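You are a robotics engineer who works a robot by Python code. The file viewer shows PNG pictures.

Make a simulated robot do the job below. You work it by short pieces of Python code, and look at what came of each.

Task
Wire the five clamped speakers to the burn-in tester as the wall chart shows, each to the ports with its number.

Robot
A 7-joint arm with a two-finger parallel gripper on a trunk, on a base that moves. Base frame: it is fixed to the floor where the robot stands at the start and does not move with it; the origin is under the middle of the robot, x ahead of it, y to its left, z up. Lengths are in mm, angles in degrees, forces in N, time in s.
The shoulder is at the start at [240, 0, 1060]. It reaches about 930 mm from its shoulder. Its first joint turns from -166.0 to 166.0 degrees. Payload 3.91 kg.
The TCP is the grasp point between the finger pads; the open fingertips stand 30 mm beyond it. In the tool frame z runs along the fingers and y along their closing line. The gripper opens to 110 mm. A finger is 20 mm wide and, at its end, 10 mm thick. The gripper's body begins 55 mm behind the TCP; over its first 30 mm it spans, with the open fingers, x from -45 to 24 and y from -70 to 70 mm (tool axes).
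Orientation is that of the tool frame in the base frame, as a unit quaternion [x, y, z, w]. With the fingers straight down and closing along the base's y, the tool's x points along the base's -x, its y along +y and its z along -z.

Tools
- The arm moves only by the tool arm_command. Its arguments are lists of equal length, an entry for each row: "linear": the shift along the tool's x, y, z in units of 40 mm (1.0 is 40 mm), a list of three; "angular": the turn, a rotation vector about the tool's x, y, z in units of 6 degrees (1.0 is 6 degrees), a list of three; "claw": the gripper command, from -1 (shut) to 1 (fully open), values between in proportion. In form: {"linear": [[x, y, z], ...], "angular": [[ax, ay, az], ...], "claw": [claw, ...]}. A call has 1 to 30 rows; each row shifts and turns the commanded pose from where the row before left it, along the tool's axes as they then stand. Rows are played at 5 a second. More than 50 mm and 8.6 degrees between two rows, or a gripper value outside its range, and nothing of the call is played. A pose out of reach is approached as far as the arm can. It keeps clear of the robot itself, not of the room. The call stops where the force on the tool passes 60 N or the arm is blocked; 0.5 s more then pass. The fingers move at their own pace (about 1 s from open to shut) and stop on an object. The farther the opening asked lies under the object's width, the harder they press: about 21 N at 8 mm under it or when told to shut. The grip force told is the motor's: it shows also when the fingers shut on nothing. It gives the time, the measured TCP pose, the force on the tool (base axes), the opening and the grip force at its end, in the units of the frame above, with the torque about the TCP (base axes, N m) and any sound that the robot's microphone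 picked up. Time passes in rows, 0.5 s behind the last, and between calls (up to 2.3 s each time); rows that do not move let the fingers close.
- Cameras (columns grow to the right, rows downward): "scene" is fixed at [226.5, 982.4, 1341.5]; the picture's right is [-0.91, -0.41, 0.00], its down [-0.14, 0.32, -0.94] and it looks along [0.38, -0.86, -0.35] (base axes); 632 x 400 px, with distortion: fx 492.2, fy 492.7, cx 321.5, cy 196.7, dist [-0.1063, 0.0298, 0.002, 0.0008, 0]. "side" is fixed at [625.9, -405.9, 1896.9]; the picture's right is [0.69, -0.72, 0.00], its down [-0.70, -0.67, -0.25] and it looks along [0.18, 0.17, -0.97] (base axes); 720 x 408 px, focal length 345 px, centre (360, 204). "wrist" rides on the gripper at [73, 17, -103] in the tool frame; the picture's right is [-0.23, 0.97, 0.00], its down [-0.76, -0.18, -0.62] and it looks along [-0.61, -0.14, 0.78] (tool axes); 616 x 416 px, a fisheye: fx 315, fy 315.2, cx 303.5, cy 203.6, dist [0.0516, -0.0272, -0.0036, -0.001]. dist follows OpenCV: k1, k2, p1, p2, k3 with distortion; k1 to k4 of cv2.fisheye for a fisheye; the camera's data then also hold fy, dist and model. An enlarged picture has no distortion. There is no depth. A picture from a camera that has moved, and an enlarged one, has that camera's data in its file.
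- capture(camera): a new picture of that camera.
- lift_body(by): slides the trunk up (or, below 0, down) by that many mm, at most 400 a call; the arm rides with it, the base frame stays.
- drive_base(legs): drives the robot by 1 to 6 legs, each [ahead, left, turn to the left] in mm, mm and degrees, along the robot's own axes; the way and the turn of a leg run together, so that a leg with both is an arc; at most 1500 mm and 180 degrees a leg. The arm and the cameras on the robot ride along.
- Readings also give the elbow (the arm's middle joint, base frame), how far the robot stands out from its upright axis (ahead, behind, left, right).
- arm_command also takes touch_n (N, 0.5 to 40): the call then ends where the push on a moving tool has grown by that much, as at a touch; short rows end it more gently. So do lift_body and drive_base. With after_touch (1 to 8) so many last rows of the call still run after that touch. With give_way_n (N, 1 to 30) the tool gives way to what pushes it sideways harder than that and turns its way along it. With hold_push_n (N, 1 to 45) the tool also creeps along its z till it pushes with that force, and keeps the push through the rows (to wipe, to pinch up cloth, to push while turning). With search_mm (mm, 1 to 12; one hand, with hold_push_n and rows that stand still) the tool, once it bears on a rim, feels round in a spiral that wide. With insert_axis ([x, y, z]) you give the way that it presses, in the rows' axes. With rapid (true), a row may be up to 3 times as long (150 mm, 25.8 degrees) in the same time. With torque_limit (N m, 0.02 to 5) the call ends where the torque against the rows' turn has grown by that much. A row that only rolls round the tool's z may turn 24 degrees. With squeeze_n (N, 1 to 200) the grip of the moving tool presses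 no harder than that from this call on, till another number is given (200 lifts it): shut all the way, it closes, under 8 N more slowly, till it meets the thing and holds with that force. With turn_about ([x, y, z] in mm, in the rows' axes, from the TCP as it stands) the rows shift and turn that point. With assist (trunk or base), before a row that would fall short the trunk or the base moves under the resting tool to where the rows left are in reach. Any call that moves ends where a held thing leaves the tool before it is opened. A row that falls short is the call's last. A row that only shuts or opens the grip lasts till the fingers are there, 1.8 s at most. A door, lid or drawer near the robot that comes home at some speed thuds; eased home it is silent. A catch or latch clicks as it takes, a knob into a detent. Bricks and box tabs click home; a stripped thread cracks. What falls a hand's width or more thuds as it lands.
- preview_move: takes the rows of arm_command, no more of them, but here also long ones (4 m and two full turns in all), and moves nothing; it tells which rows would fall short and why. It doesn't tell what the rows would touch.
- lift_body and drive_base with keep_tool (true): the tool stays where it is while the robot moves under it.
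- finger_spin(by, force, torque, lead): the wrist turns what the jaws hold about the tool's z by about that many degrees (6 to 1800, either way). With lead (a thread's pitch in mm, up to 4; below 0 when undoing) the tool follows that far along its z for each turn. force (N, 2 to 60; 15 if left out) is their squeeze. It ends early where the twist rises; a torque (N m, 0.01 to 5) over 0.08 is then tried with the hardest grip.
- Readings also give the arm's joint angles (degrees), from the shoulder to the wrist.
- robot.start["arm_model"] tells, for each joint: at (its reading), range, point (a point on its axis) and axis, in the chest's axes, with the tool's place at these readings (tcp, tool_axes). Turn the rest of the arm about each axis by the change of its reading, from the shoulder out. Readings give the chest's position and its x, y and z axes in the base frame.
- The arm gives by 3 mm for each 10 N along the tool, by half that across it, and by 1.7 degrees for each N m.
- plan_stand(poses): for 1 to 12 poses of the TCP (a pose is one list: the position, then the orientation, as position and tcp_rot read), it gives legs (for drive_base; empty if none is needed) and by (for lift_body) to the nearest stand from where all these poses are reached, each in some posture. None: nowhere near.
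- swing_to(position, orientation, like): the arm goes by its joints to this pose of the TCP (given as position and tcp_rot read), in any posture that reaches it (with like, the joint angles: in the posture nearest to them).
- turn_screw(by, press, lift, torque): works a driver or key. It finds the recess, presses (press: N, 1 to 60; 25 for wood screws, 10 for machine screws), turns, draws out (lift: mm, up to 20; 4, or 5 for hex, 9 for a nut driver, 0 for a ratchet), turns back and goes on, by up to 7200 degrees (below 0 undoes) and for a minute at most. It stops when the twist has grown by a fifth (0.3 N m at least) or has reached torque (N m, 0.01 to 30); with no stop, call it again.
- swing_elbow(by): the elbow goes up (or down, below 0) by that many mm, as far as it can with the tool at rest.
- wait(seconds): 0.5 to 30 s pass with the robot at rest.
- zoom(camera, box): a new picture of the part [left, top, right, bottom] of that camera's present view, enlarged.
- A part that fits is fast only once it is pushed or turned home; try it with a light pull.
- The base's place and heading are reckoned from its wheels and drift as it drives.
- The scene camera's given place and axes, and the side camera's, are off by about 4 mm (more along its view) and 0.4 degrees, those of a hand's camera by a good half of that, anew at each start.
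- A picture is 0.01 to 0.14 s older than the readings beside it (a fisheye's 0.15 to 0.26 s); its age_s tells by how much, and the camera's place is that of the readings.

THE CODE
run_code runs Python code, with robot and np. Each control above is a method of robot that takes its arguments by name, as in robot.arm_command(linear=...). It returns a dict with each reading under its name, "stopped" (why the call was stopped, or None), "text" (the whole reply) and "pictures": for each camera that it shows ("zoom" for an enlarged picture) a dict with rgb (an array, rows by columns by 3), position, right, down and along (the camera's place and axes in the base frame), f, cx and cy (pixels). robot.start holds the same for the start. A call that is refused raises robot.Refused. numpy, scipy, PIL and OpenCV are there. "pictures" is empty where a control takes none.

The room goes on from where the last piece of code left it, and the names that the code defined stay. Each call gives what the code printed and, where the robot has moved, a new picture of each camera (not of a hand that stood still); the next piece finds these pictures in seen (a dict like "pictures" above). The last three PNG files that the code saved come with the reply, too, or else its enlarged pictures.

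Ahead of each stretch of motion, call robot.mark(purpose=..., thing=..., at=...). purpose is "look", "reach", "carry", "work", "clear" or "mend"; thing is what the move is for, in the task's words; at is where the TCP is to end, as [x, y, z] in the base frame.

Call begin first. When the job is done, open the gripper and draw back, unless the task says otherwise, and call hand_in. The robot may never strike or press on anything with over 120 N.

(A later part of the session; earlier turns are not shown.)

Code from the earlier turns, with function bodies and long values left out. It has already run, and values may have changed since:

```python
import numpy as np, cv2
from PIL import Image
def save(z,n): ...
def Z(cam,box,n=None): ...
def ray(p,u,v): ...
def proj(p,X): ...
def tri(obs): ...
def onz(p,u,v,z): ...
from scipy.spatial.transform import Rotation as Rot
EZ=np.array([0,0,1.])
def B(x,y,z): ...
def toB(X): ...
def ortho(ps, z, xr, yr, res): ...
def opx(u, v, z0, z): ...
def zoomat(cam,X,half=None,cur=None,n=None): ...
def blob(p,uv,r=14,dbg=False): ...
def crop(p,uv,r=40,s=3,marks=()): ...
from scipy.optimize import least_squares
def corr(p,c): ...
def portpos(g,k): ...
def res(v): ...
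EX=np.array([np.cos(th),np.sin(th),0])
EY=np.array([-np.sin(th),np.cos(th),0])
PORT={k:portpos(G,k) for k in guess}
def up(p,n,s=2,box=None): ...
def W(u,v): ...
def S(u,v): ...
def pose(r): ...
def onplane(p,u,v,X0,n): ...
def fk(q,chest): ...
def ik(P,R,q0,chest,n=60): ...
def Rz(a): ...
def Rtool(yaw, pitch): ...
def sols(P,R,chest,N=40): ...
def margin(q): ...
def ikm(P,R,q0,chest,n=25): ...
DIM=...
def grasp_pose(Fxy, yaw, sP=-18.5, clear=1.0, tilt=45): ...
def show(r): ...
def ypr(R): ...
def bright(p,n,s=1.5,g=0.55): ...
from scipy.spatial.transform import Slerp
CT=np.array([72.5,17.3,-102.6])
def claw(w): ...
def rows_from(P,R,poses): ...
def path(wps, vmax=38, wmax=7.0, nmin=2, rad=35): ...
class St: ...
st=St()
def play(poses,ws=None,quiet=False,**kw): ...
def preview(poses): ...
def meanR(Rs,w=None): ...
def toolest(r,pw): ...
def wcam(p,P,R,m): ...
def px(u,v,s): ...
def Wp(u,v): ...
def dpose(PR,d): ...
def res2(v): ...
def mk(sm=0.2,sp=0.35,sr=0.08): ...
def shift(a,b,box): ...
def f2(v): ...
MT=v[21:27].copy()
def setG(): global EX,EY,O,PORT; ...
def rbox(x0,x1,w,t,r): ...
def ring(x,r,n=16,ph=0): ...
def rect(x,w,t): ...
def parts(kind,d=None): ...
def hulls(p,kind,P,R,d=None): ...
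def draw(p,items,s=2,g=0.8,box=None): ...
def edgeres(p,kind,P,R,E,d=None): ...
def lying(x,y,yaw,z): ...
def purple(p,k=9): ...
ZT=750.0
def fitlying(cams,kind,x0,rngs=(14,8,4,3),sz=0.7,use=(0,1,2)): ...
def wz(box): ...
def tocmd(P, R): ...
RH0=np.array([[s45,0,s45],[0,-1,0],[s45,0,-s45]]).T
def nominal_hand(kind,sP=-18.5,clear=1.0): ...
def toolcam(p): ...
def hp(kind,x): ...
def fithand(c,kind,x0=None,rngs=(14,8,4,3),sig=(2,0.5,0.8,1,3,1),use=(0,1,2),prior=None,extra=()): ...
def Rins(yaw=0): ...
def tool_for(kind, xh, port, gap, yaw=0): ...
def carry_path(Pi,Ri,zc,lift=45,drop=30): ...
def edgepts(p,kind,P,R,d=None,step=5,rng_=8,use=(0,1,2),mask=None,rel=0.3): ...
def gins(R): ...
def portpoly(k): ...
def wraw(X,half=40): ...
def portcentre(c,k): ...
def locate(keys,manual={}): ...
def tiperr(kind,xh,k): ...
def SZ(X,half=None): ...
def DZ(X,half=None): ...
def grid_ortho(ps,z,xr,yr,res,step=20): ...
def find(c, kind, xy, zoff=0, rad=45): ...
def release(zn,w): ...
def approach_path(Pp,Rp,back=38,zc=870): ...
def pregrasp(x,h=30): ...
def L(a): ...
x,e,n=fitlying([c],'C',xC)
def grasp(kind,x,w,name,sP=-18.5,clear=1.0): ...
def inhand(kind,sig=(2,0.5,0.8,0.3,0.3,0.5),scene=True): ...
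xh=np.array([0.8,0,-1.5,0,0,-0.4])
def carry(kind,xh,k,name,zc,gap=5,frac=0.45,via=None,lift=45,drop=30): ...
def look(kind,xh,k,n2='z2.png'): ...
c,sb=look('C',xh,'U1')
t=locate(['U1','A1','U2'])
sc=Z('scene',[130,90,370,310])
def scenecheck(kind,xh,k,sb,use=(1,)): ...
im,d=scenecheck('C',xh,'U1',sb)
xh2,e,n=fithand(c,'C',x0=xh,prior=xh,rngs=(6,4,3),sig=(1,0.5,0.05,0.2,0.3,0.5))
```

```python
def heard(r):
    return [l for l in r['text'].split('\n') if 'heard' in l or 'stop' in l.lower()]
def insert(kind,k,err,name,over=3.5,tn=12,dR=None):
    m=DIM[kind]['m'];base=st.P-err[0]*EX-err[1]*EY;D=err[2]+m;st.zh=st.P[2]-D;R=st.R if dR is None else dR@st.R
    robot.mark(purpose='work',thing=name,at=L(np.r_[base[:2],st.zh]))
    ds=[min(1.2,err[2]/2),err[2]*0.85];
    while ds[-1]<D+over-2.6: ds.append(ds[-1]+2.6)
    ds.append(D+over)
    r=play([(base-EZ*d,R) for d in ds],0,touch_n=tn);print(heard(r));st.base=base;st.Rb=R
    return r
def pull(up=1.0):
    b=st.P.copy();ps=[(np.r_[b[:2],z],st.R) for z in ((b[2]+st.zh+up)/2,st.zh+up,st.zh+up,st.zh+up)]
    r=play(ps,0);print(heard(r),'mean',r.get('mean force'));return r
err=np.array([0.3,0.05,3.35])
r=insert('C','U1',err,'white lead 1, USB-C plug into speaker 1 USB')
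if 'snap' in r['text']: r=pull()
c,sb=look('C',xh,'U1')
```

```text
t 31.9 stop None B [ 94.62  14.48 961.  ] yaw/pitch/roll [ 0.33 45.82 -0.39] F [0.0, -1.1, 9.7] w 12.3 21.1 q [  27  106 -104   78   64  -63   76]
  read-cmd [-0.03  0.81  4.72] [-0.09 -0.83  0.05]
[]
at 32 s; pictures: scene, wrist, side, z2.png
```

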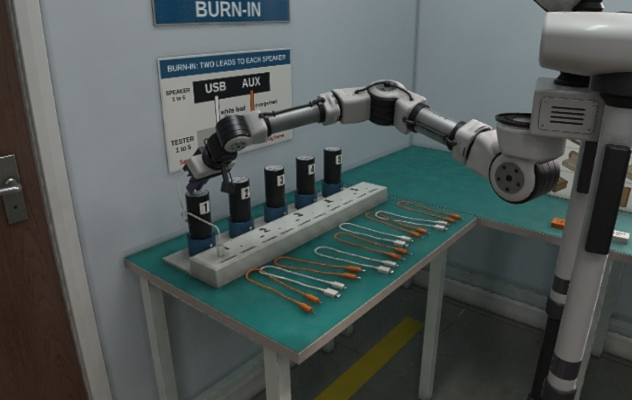

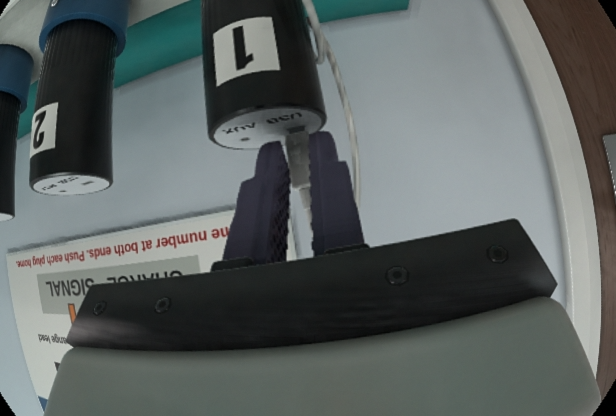

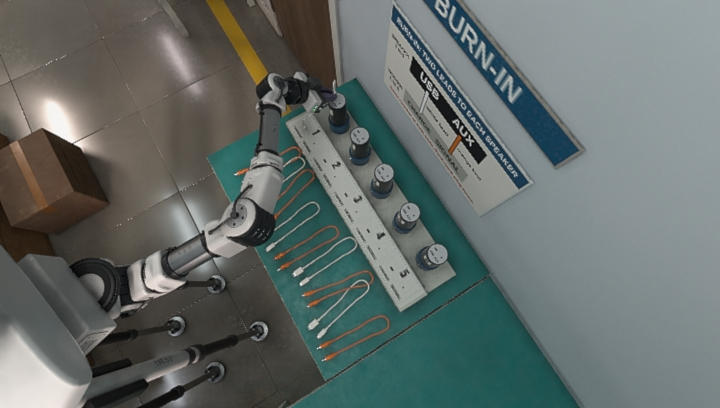

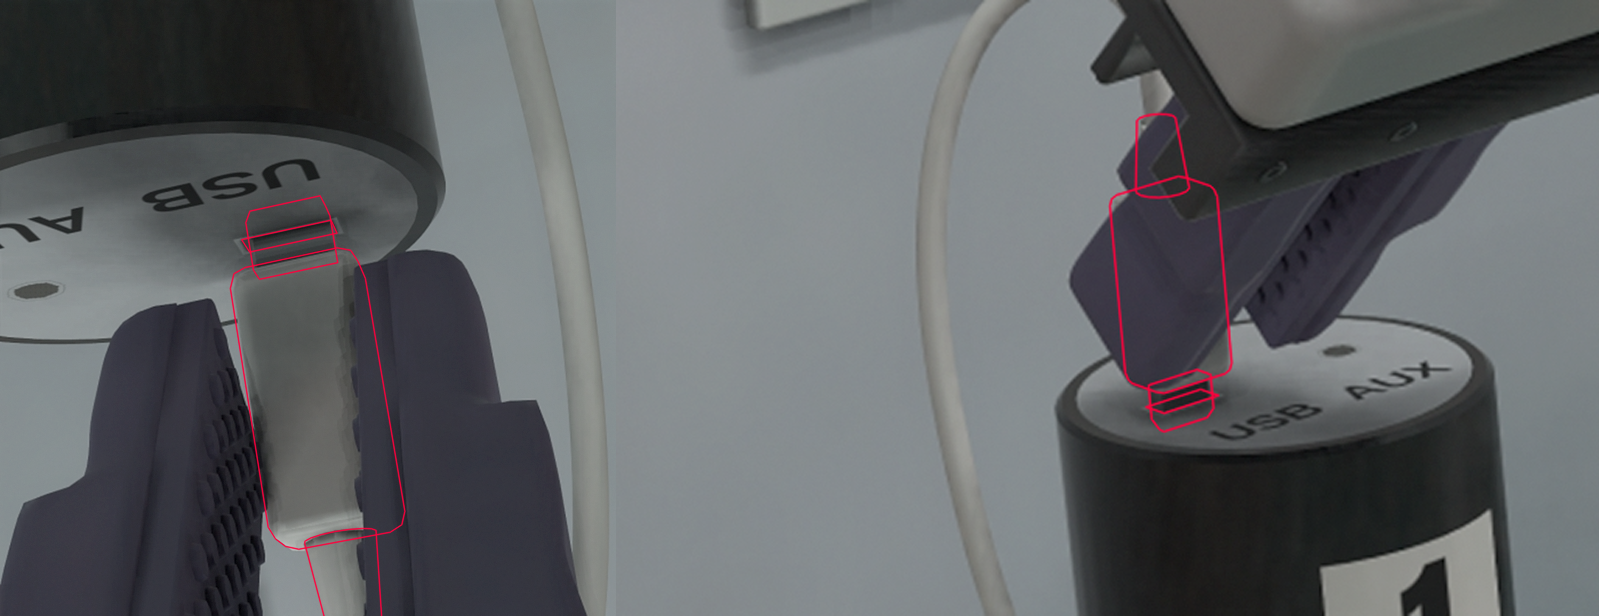

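```python
b=st.P.copy()
r=play([(b-EZ*d,st.R) for d in (1,2,3,3)],0,touch_n=9);print(heard(r))
if 'snap' in r['text']: r=pull()
c,sb=look('C',xh,'U1')
```

```text
t 32.9 stop None B [ 94.22  13.65 958.  ] yaw/pitch/roll [ 0.41 45.82 -0.3 ] F [1.1, 0.5, 8.3] w 12.3 21.1 q [  27  106 -104   78   64  -63   76]
  read-cmd [-0.43 -0.02  4.72] [-0.02 -0.84  0.2 ]
['heard: snap']
t 33.8 stop None B [ 92.97  14.46 957.7 ] yaw/pitch/roll [ 0.44 44.85 -0.56] F [-0.1, 0.4, -3.8] w 12.3 21.0 q [  27  106 -103   77   65  -64   75]
  read-cmd [-1.68  0.79 -3.08] [0.04 0.14 0.05]
[] mean [-0.06, -0.15, -3.05]
at 34 s; pictures: scene, wrist, side, z2.png
```

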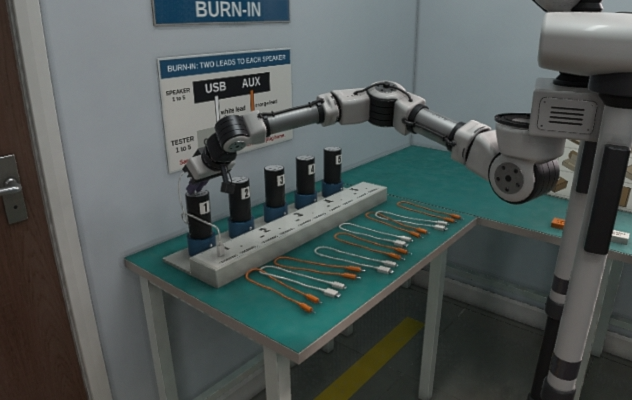

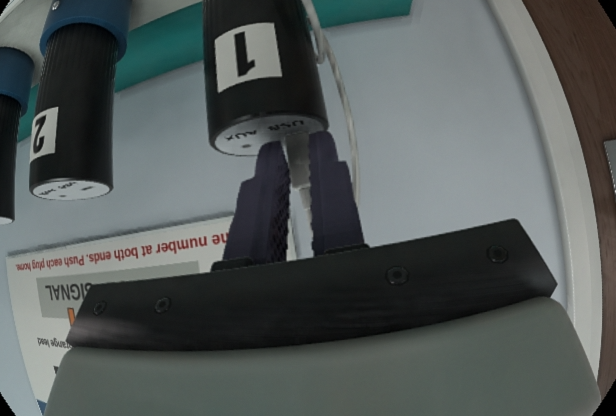

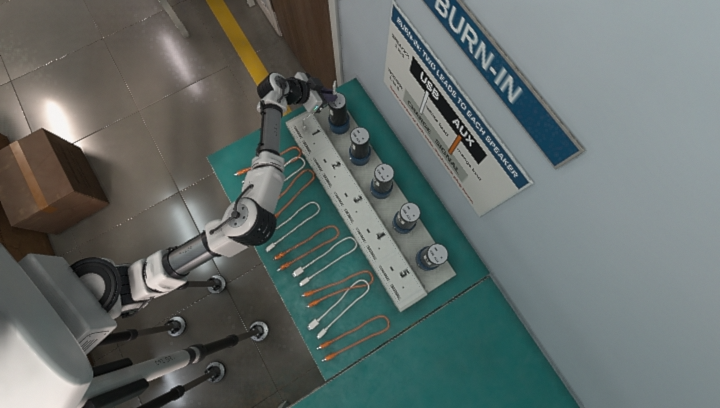

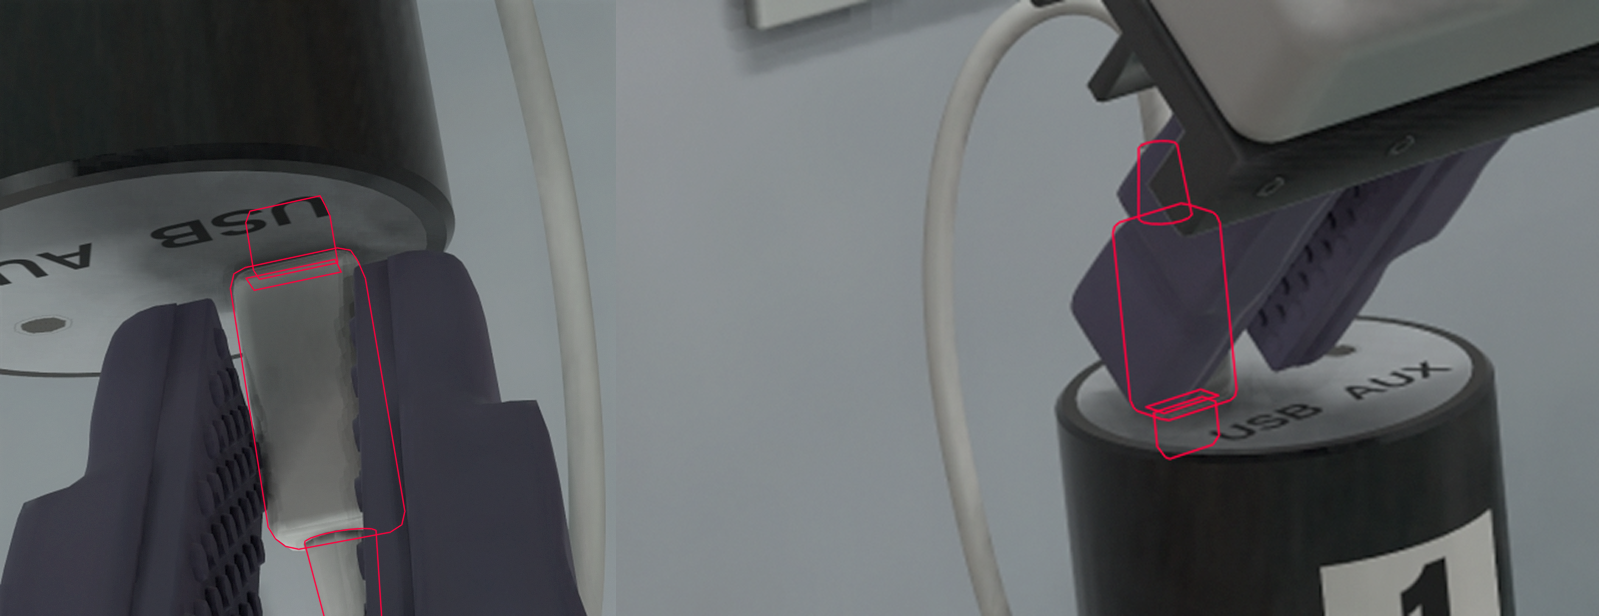

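```python
def survey(kind,xy,cams='s',yaw=None):
    X=B(xy[0],xy[1],755);cs=[]
    if 'd' in cams: cs.append(DZ(X))
    if 's' in cams: cs.append(SZ(X,(36,23)))
    x0=find(cs[0],kind,np.array(xy,float),rad=22)
    x,e,n=fitlying(cs,kind,x0,rngs=(8,5,3,2),sz=0.05);print(kind,'at',x,round(e,2),n)
    ims=[]
    for k in cs:
        u,v=proj(k,B(x[0]+12,x[1],755))[0];ims.append(cv2.resize(draw(k,[(kind,*lying(*x))],2,box=(u-130,v-90,u+130,v+90)),(520,360)))
    return x,np.hstack(ims)
def leave_to(x,wrel,wnext,name_from,name_to,zc=870,back=38):
    Pp,Rp,Pg=pregrasp(x)
    robot.mark(purpose='clear',thing=name_from,at=L(st.P-back*st.R[:,2]))
    r=release(st.zh-0.3,wrel);print('released',r['gripper_width'],r['contact_force'],heard(r))
    robot.mark(purpose='reach',thing=name_to,at=L(Pg))
    ps=approach_path(Pp,Rp,back=back,zc=zc)
    lin,ang=rows_from(st.P,st.R,ps);t=robot.preview_move(linear=lin[:30],angular=ang[:30],claw=[claw(wrel)]*len(lin[:30]))['text']
    if 'every row is in reach' not in t: print(t);return None
    r=play(ps+[ps[-1]]*3,[wrel]*5+[wnext]*(len(ps)-2));print(heard(r));return r
def fine(kind,x0,n='z1.png'):
    c=wz([240,115,360,235]);x,e,k=fitlying([c],kind,x0);print('fine',x,round(e,2),k,'moved',x[:3]-x0[:3])
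    Image.fromarray(draw(c,[(kind,*lying(*x))],1)).save(n);return x
def overview(box=(130,110,400,350),n='z3.png'): up(Z('scene',box),n,2)
xJ,im=survey('J',(-264,25));Image.fromarray(im).save('z2.png')
r=leave_to(xJ,22,23,'white lead 1, USB-C plug','orange lead 1, first plug',zc=945)
x=fine('J',xJ);overview()
```

```text
J at [-277.12   26.56   -6.76  755.5 ] 0.79 88
released 21.8 [-0.4, -0.6, 0.0] []
t 38.6 stop None B [-246.06   23.31  808.2 ] yaw/pitch/roll [ -6.77 -44.96  -0.18] F [-0.6, -0.3, 0.3] w 23.0 0.1 q [ 33  82 -98  88 126 -93  76]
  read-cmd [-1.36  0.59 -1.08] [-0.13  0.01  0.12]
[]
fine [-275.82   27.11   -6.95  761.17] 0.9 278 moved [ 1.3   0.54 -0.19]
at 39 s; pictures: scene, wrist, side, z2.png, z1.png, z3.png
```

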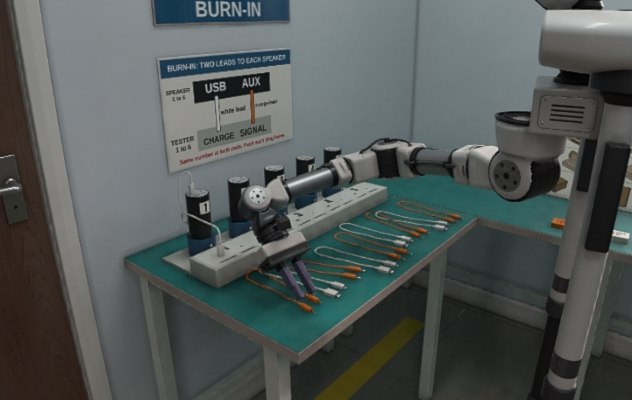

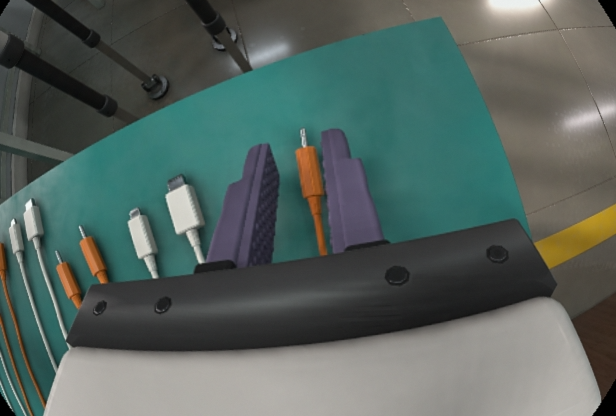

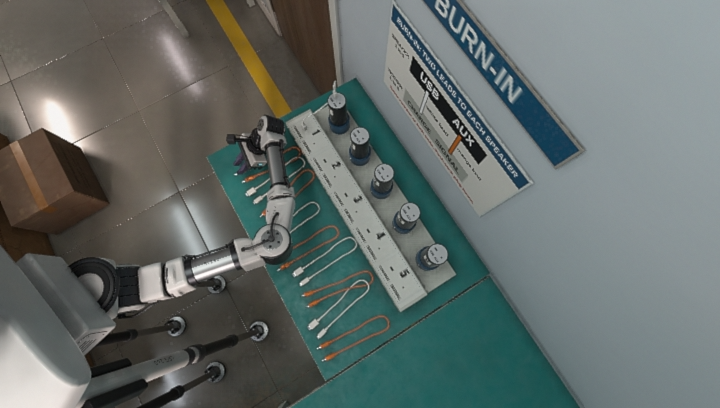

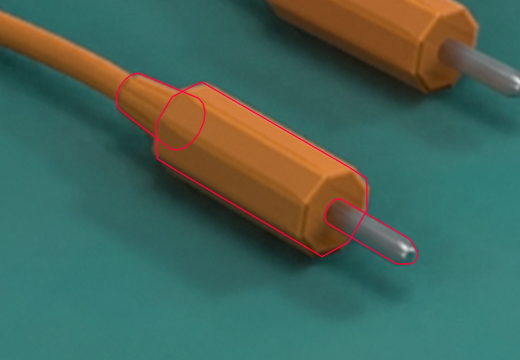

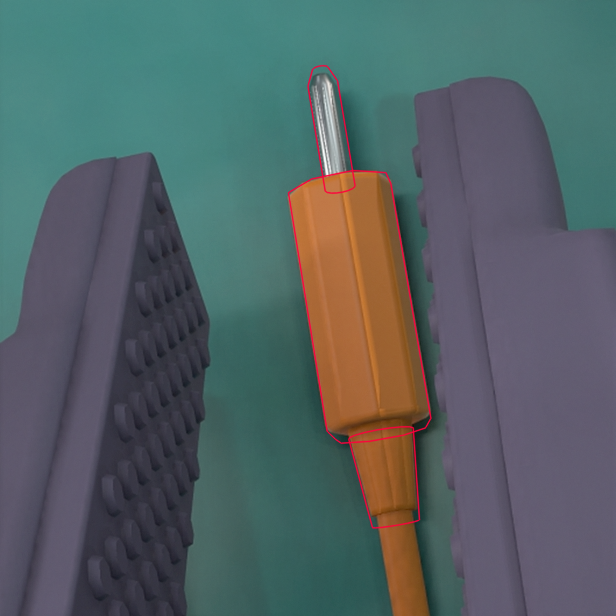

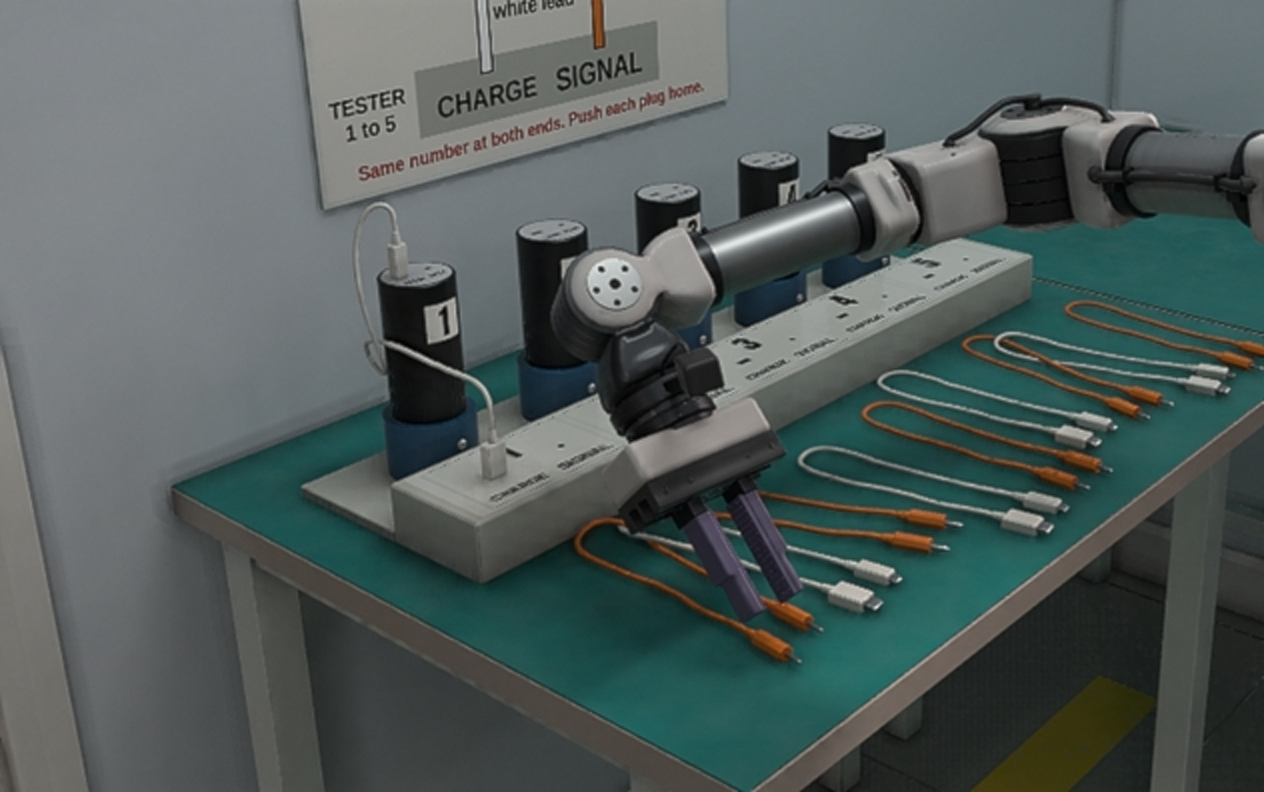

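```python
c=wz([240,115,360,235]);sb=SZ(B(-264,25,755),(26,17))
keys=['w','L','m','mw','cl','cw','sr']
def unJ(x):
    d=dict(DIM['J']);d.update(zip(keys,x[5:12]));P,R=lying(*x[:4]);q=dict(sb);q['cx']+=x[12];q['cy']+=x[13]
    return (P,R@Rot.from_euler('x',x[4],degrees=True).as_matrix()),d,[c,q]
for roll in(-15,0,15):
    x=np.r_[-277,26.8,-6.8,755.8,roll,[DIM['J'][k] for k in keys],0,0];x0=x.copy();ms=[purple(c),purple(sb,5)]
    for rg in(10,6,4,3):
        PR,d,cc=unJ(x);Es=[edgepts(k,'J',*PR,d,step=3,rng_=rg,mask=m) for k,m in zip(cc,ms)]
        def f(x):
            PR,d,cc=unJ(x);return np.r_[np.concatenate([edgeres(k,'J',*PR,E,d) for k,E in zip(cc,Es)]),(x-x0)[5:12]/0.5,x[12:]/3,(x[3]-755.8)/0.1]
        s=least_squares(f,x,loss='soft_l1',f_scale=0.7);x=s.x
    print(round(s.cost,1),x[:5],dict(zip(keys,np.round(x[5:12],2).tolist())),x[12:])
PR,d,cc=unJ(x)
Image.fromarray(draw(c,[('J',*PR,d)],2,box=(200,40,480,560))).save('z1.png');up(sb,'z2.png',2)
```

```text
38.9 [-277.49   26.63   -6.77  755.8   -14.49] {'w': 11.07, 'L': 28.06, 'm': 13.55, 'mw': 2.45, 'cl': 1.77, 'cw': 0.11, 'sr': 9.85} [-0.86  1.33]
42.0 [-277.49   26.63   -6.77  755.8   -14.48] {'w': 11.07, 'L': 28.05, 'm': 13.56, 'mw': 2.46, 'cl': 1.74, 'cw': 0.15, 'sr': 9.85} [-0.86  1.31]
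41.5 [-277.49   26.63   -6.77  755.8    29.97] {'w': 11.06, 'L': 28.06, 'm': 13.52, 'mw': 2.46, 'cl': 1.74, 'cw': 0.11, 'sr': 9.81} [-0.84  1.34]
at 39 s; pictures: z1.png, z2.png
```

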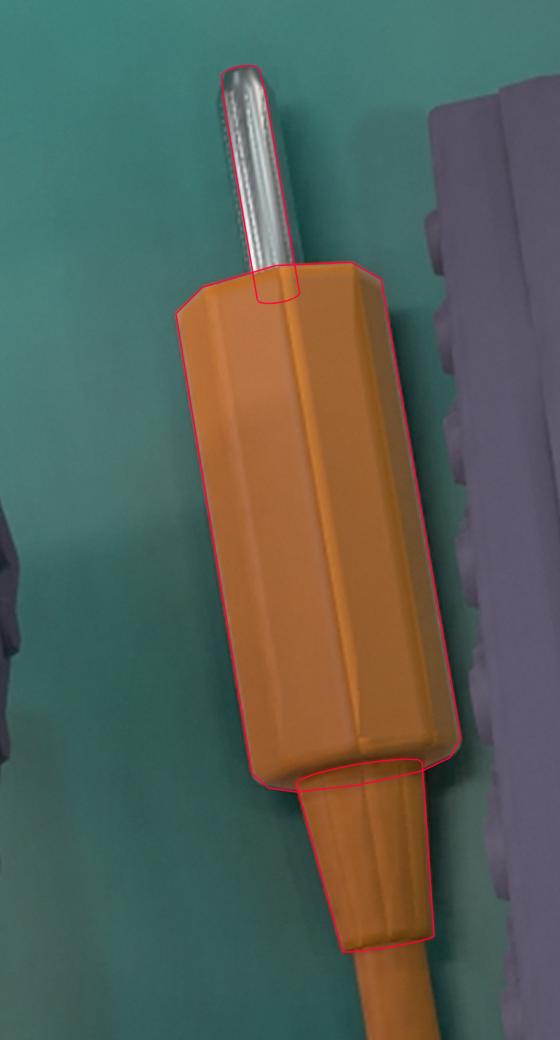

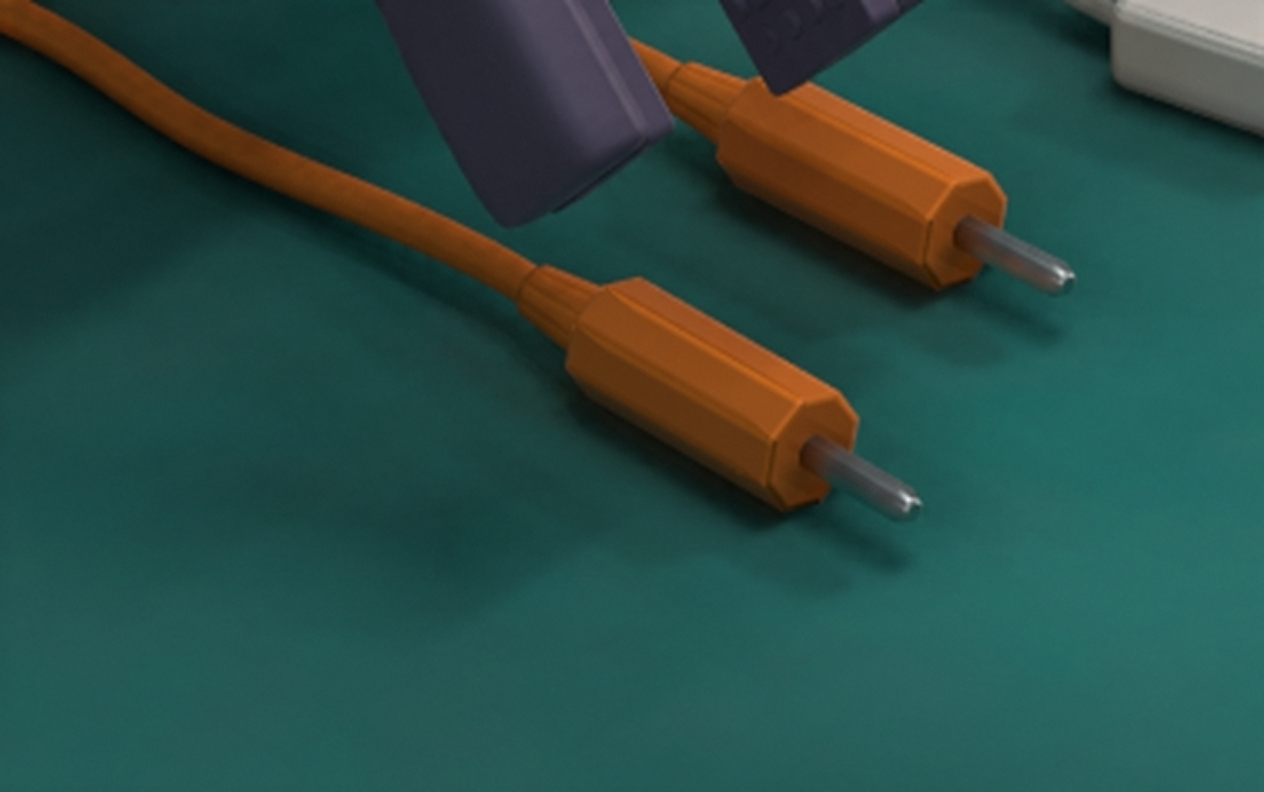

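```python
DIM['J'].update(w=11.08,t=11.08,L=28,m=13.7,mw=3.4,cl=1.6,cw=0.7,sr=10)
def lyr(x):
    P,R=lying(*x[:4]);return (P,R@Rot.from_euler('x',x[4],degrees=True).as_matrix()) if len(x)>4 else (P,R)
def fitlying(cams,kind,x0,rngs=(14,8,4,3),sz=0.3,use=None):
    use=use or ((0,2) if kind=='J' else (0,1,2))
    z0=ZT+DIM[kind]['t']/2+(0.2 if kind=='J' else 0);ms=[purple(c) for c in cams];best=None
    for roll in ((-12,12) if kind=='J' else (0,)):
        x=np.r_[x0[:3],z0,roll]
        for rg in rngs:
            Es=[edgepts(c,kind,*lyr(x),step=3,rng_=rg,mask=m,use=use) for c,m in zip(cams,ms)]
            f=lambda x:np.r_[np.concatenate([edgeres(c,kind,*lyr(x),E) for c,E in zip(cams,Es)])*0.35,x[4]/(40 if kind=='J' else 6)]
            g=lambda y:np.r_[f(y),np.ones(25)*(y[3]-z0)/sz/5]
            s=least_squares(g,x,loss='soft_l1',f_scale=0.4);x=s.x
        if best is None or s.cost/len(s.fun)<best[0]: best=(s.cost/len(s.fun),x,np.median(np.abs(s.fun[:-26]))/0.35,len(s.fun)-26)
    return best[1:]
def wz(box,blend=0.6):
    p=Z('wrist',box);Pa,Ra=toolest(st.r,p)
    if np.linalg.norm(st.r['contact_force'])<2.5: Pa=st.P+blend*(Pa-st.P)
    st.Pa,st.Ra=Pa,Ra;return wcam(p,Pa,Ra,MT)
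def fine(kind,x0,n='z1.png'):
    c=wz([240,115,360,235]);x,e,k=fitlying([c],kind,x0);print('fine',x,round(e,2),k,'moved',x[:3]-x0[:3])
    Image.fromarray(draw(c,[(kind,*lyr(x))],1)).save(n);return x
x=fine('J',np.array([-277.5,26.6,-6.8]))
r=grasp('J',x,23,'orange lead 1, first plug',clear=0.6)
xh,cg=inhand('J',sig=(2,0.5,0.8,10,0.3,0.5))
```

```text
fine [-277.26   26.54   -6.81  755.85  -15.19] 0.14 253 moved [ 0.24 -0.06 -0.01]
move [  0.36  -0.16 -29.36]
t 41.0 stop None B [-243.6    22.62  780.9 ] yaw/pitch/roll [ -6.94 -44.71   0.31] F [0.1, -0.1, 0.1] w 10.7 20.9 q [ 33  79 -99  87 123 -92  74]
  read-cmd [0.74 0.05 0.98] [-0.08 -0.3  -0.11]
inhand [  1.3   -0.     0.09 -11.26  -0.03  -0.18] 0.26 225
plug [-277.35   26.6   756.38] tool pitch [ -6.88 -44.74   0.27]
at 41 s; pictures: scene, wrist, side, z1.png
```

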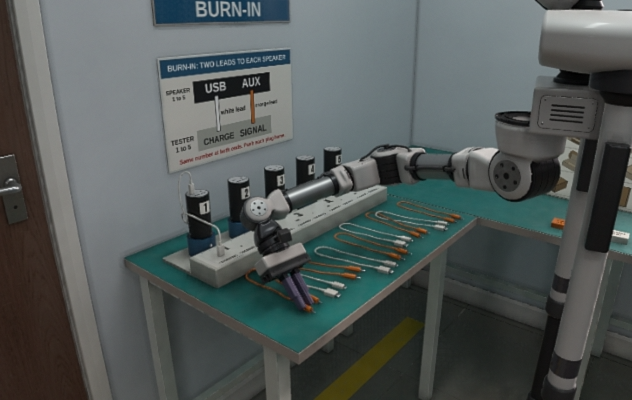

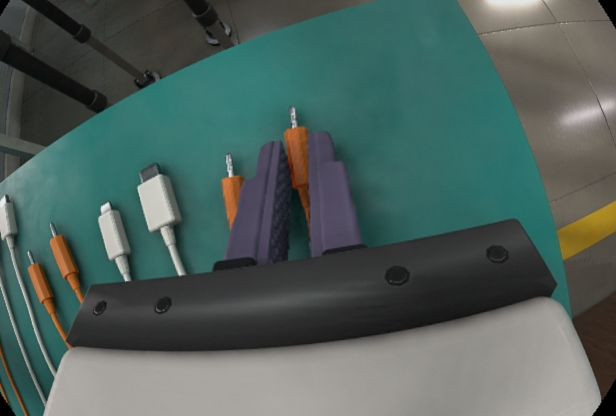

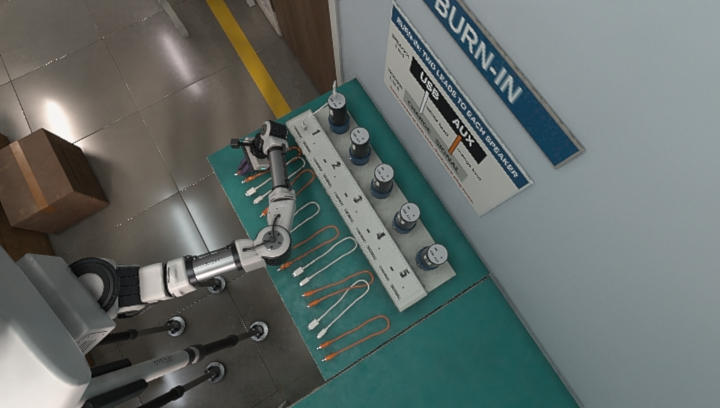

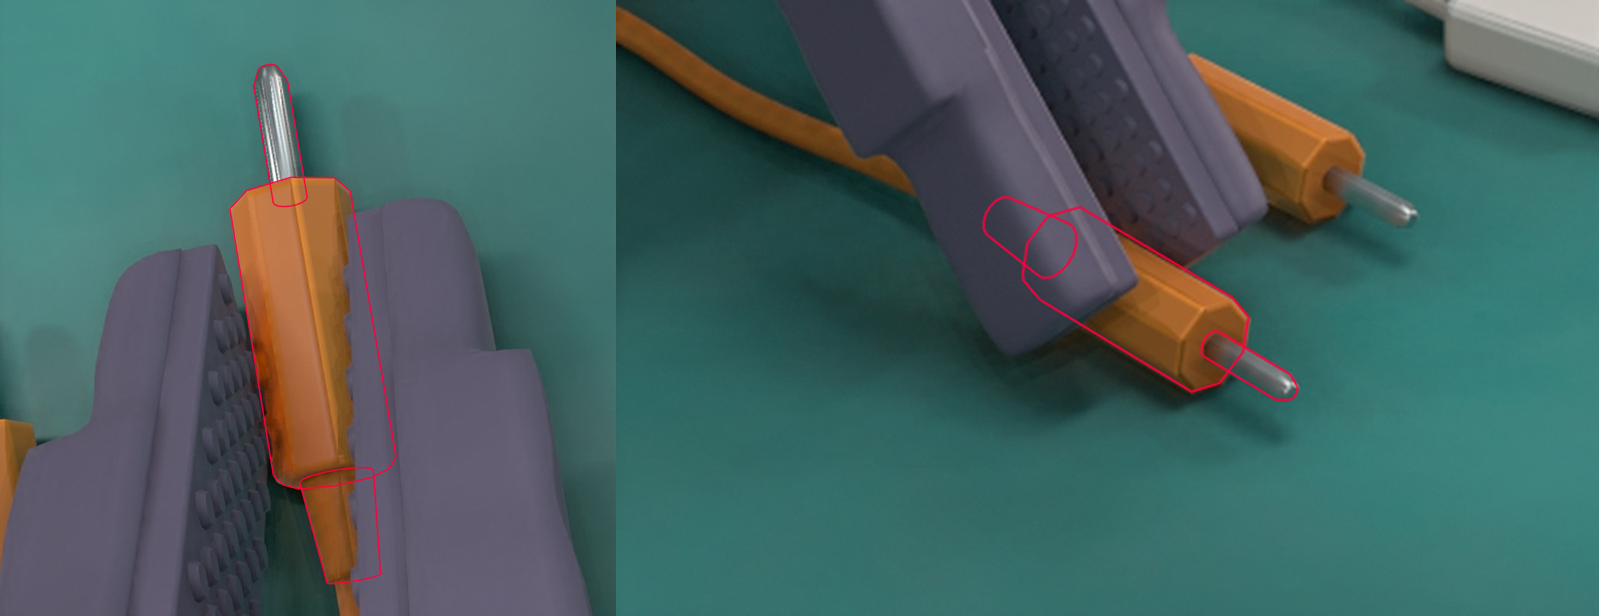

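```python
_tool_for=tool_for
def tool_for(kind,xh,port,gap,yaw=0):
    x=np.array(xh,float)
    if kind=='J':
        Ph,Rh=hp(kind,x);ax=Rh[:,0];a0=RH0[:,0];cr=np.cross(a0,ax);Rh=Rot.from_rotvec(cr).as_matrix()@RH0
        R=Rins(yaw)@Rh.T;return port+EZ*(gap+DIM[kind]['m'])-R@Ph,R
    return _tool_for(kind,x,port,gap,yaw)
def tiperr(kind,xh,k):
    Ph,Rh=hp(kind,xh);tip=st.Pa+st.Ra@(Ph+Rh[:,0]*DIM[kind]['m']);ax=st.Ra@Rh[:,0]
    return toB(tip)-toB(PORT[k]),np.array([np.degrees(ax@EX),np.degrees(ax@EY),np.degrees(np.arctan2((st.Ra@Rh[:,1])@EX,-(st.Ra@Rh[:,1])@EY))])
def align(kind,xh,k,others,use=(1,)):
    c=wz([240,85,360,205]);t=locate([k]+others)
    sg=(1,0.5,0.1,10 if kind=='J' else 0.3,0.3,0.5)
    x2,e,n=fithand(c,kind,x0=xh,prior=xh,rngs=(7,4,3),sig=sg);print('inhand now',x2,round(e,2),n)
    err,rot=tiperr(kind,x2,k);print('tip err',err,'lean ex,ey / yaw',rot)
    sb=SZ(PORT[k]+[0,0,12],(26,17));Ph,Rh=hp(kind,x2)
    try: im,d=scenecheck(kind,x2,k,sb,use)
    except Exception as ex: print('scene check failed',ex);im=cv2.resize(sb['rgb'],(540,510));d=np.zeros(2)
    cw=wcam(c,st.Pa,st.Ra,MT);a=draw(cw,[(kind,st.Pa+st.Ra@Ph,st.Ra@Rh),portpoly(k)],1)
    im=cv2.resize(im,(652,616));top=np.hstack([a,im]);tt=np.zeros((200,top.shape[1],3),np.uint8);t=t[:,:top.shape[1]];tt[:,:t.shape[1]]=t
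    Image.fromarray(np.vstack([top,tt])).save('z1.png');return x2,err,d
r=carry('J',xh,'S1','orange lead 1, first plug to SIGNAL 1',900)
xh,err,d=align('J',xh,'S1',['C2','S2']);overview()
```

```text
t 45.1 stop None B [-23.55 -34.32 851.7 ] yaw/pitch/roll [ 0.23 45.36 -0.41] F [0.2, -0.1, -0.1] w 10.7 21.1 q [  39  103 -110  108   48  -67  100]
  read-cmd [ 0.14 -1.44 -0.87] [-0.18 -0.27 -0.06]
S1 area 1.09 dpx [-8.82  1.03]
C2 area 0.95 dpx [-3.32 -0.96]
S2 area 1.05 dpx [-2.44 -1.48]
pose corr [-0.51  0.59  0.33] [-0.02  0.01  0.08] res [ 0.7 -0.1 -1.1  0.1  0.4  0. ]
inhand now [  1.32   0.01   0.1  -16.64  -0.08  -0.04] 0.22 198
tip err [-0.18 -0.93  4.52] lean ex,ey / yaw [ 0.2  -0.33 16.71]
scene: port px [-0.3   0.07] area 0.94 depth shift along wrist ray [-0.12 -0.03] 40
at 45 s; pictures: scene, wrist, side, z1.png, z3.png
```

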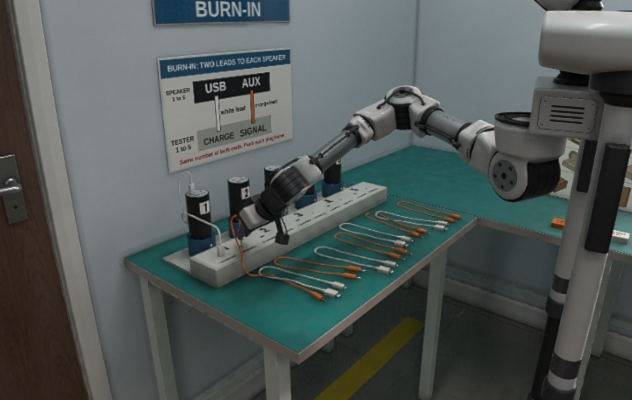

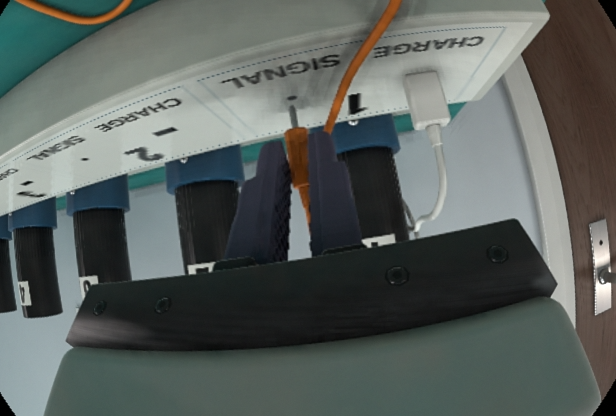

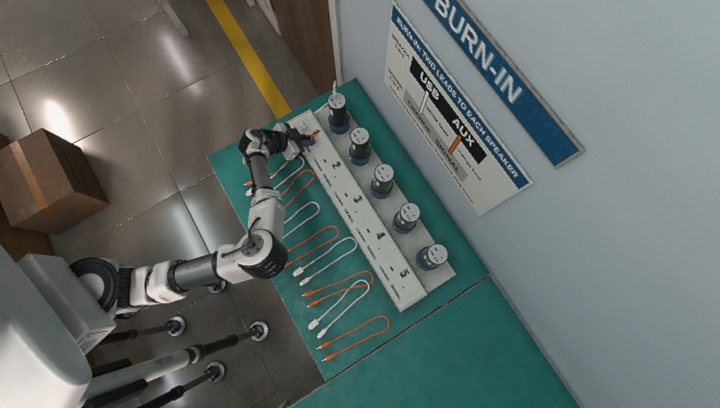

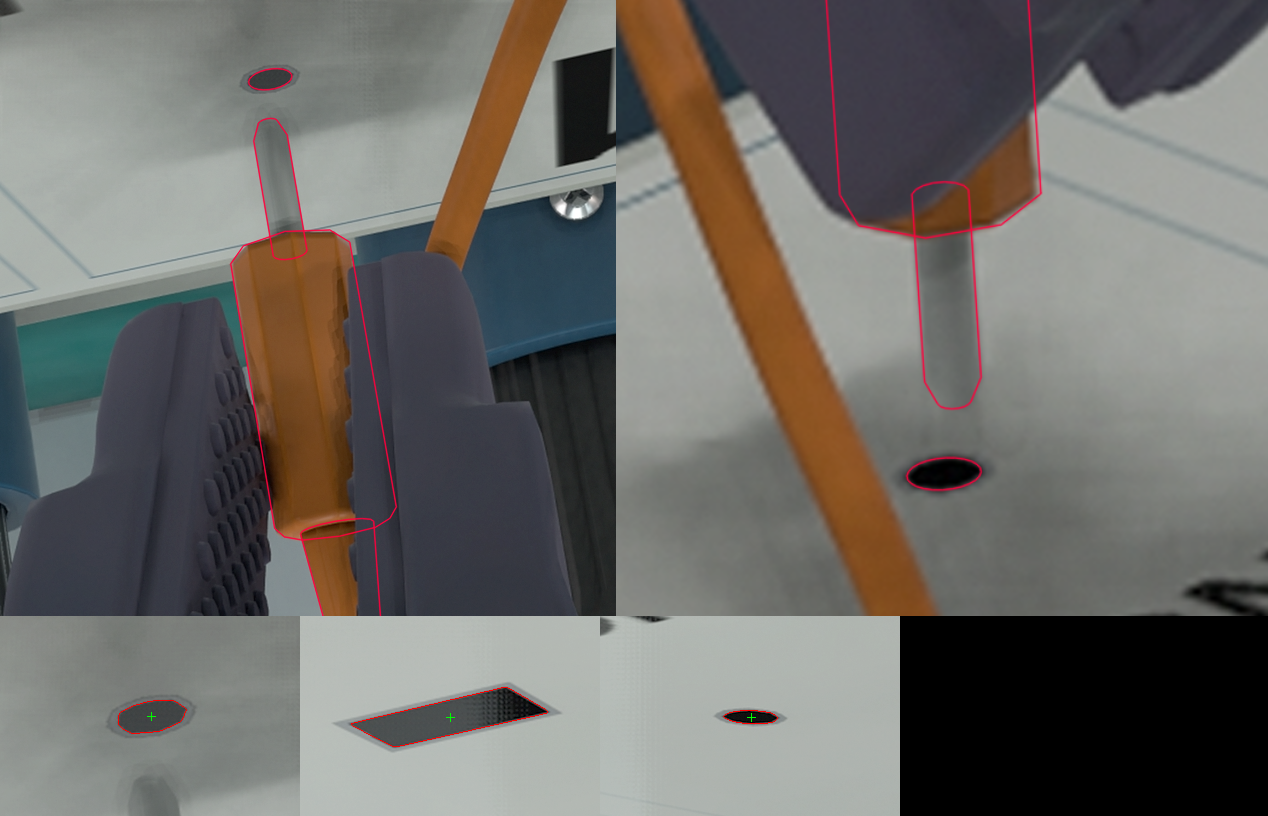

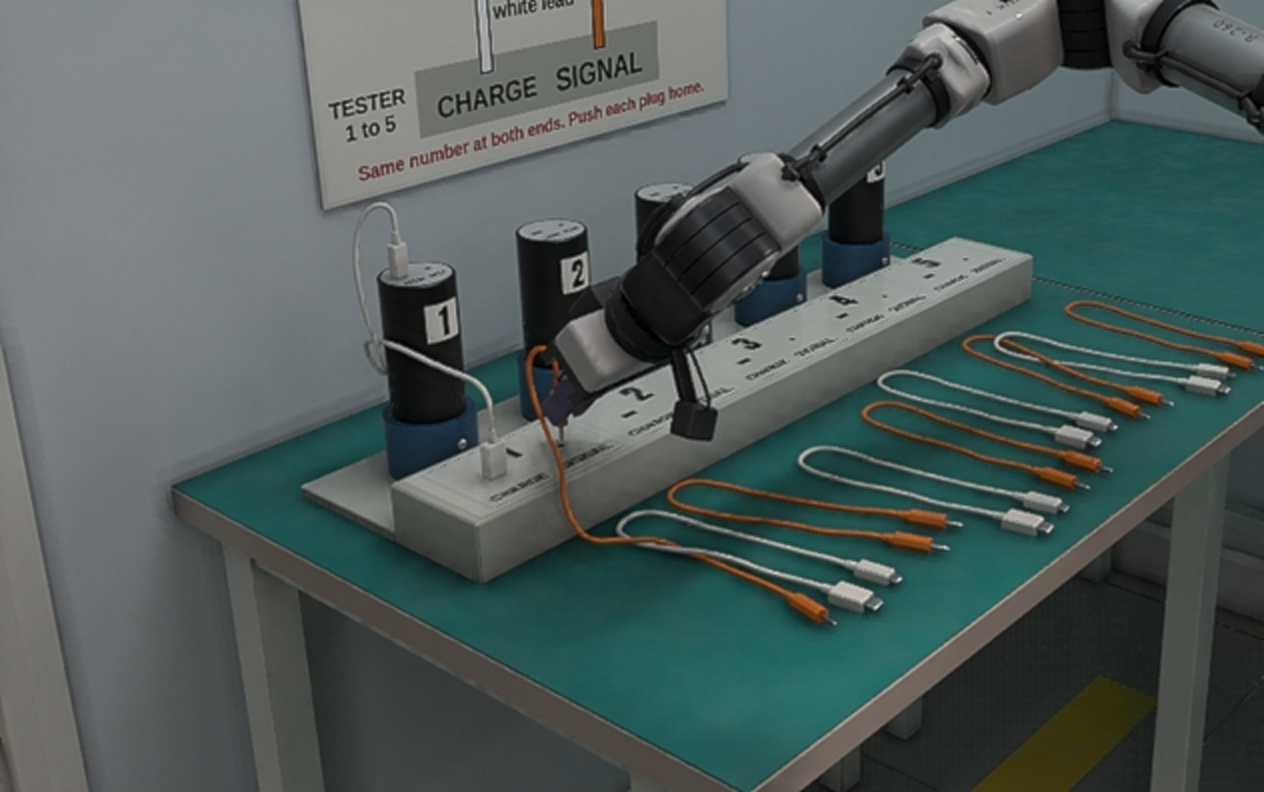

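```python
def plug(kind,k,err,name,over=6.0,tn=18):
    r=insert(kind,k,err,name,over=over,tn=tn)
    if 'snap' in r['text']: r=pull()
    else: print('NO SNAP')
    c,sb=look(kind,xh,k);return r
r=plug('J','S1',err+[-0.05,0,0],'orange lead 1, first plug into SIGNAL 1')
up(Z('scene',[225,235,345,315]),'z3.png',2)
```

```text
t 47.5 stop None B [-23.42 -31.29 833.6 ] yaw/pitch/roll [ 0.04 45.71 -0.28] F [-1.0, 0.4, 8.2] w 10.7 21.2 q [  38  101 -112  107   45  -67  102]
  read-cmd [0.04 0.66 5.25] [-0.18 -0.63 -0.16]
['heard: snap']
t 48.3 stop None B [-22.88 -31.36 834.  ] yaw/pitch/roll [ 0.21 44.98 -0.32] F [1.6, 0.0, -3.8] w 10.7 21.4 q [  38  101 -112  107   46  -67  101]
  read-cmd [ 0.57  0.6  -1.35] [-0.03  0.08 -0.02]
[] mean [0.64, 0.25, -2.37]
at 48 s; pictures: scene, wrist, side, z2.png, z3.png
```

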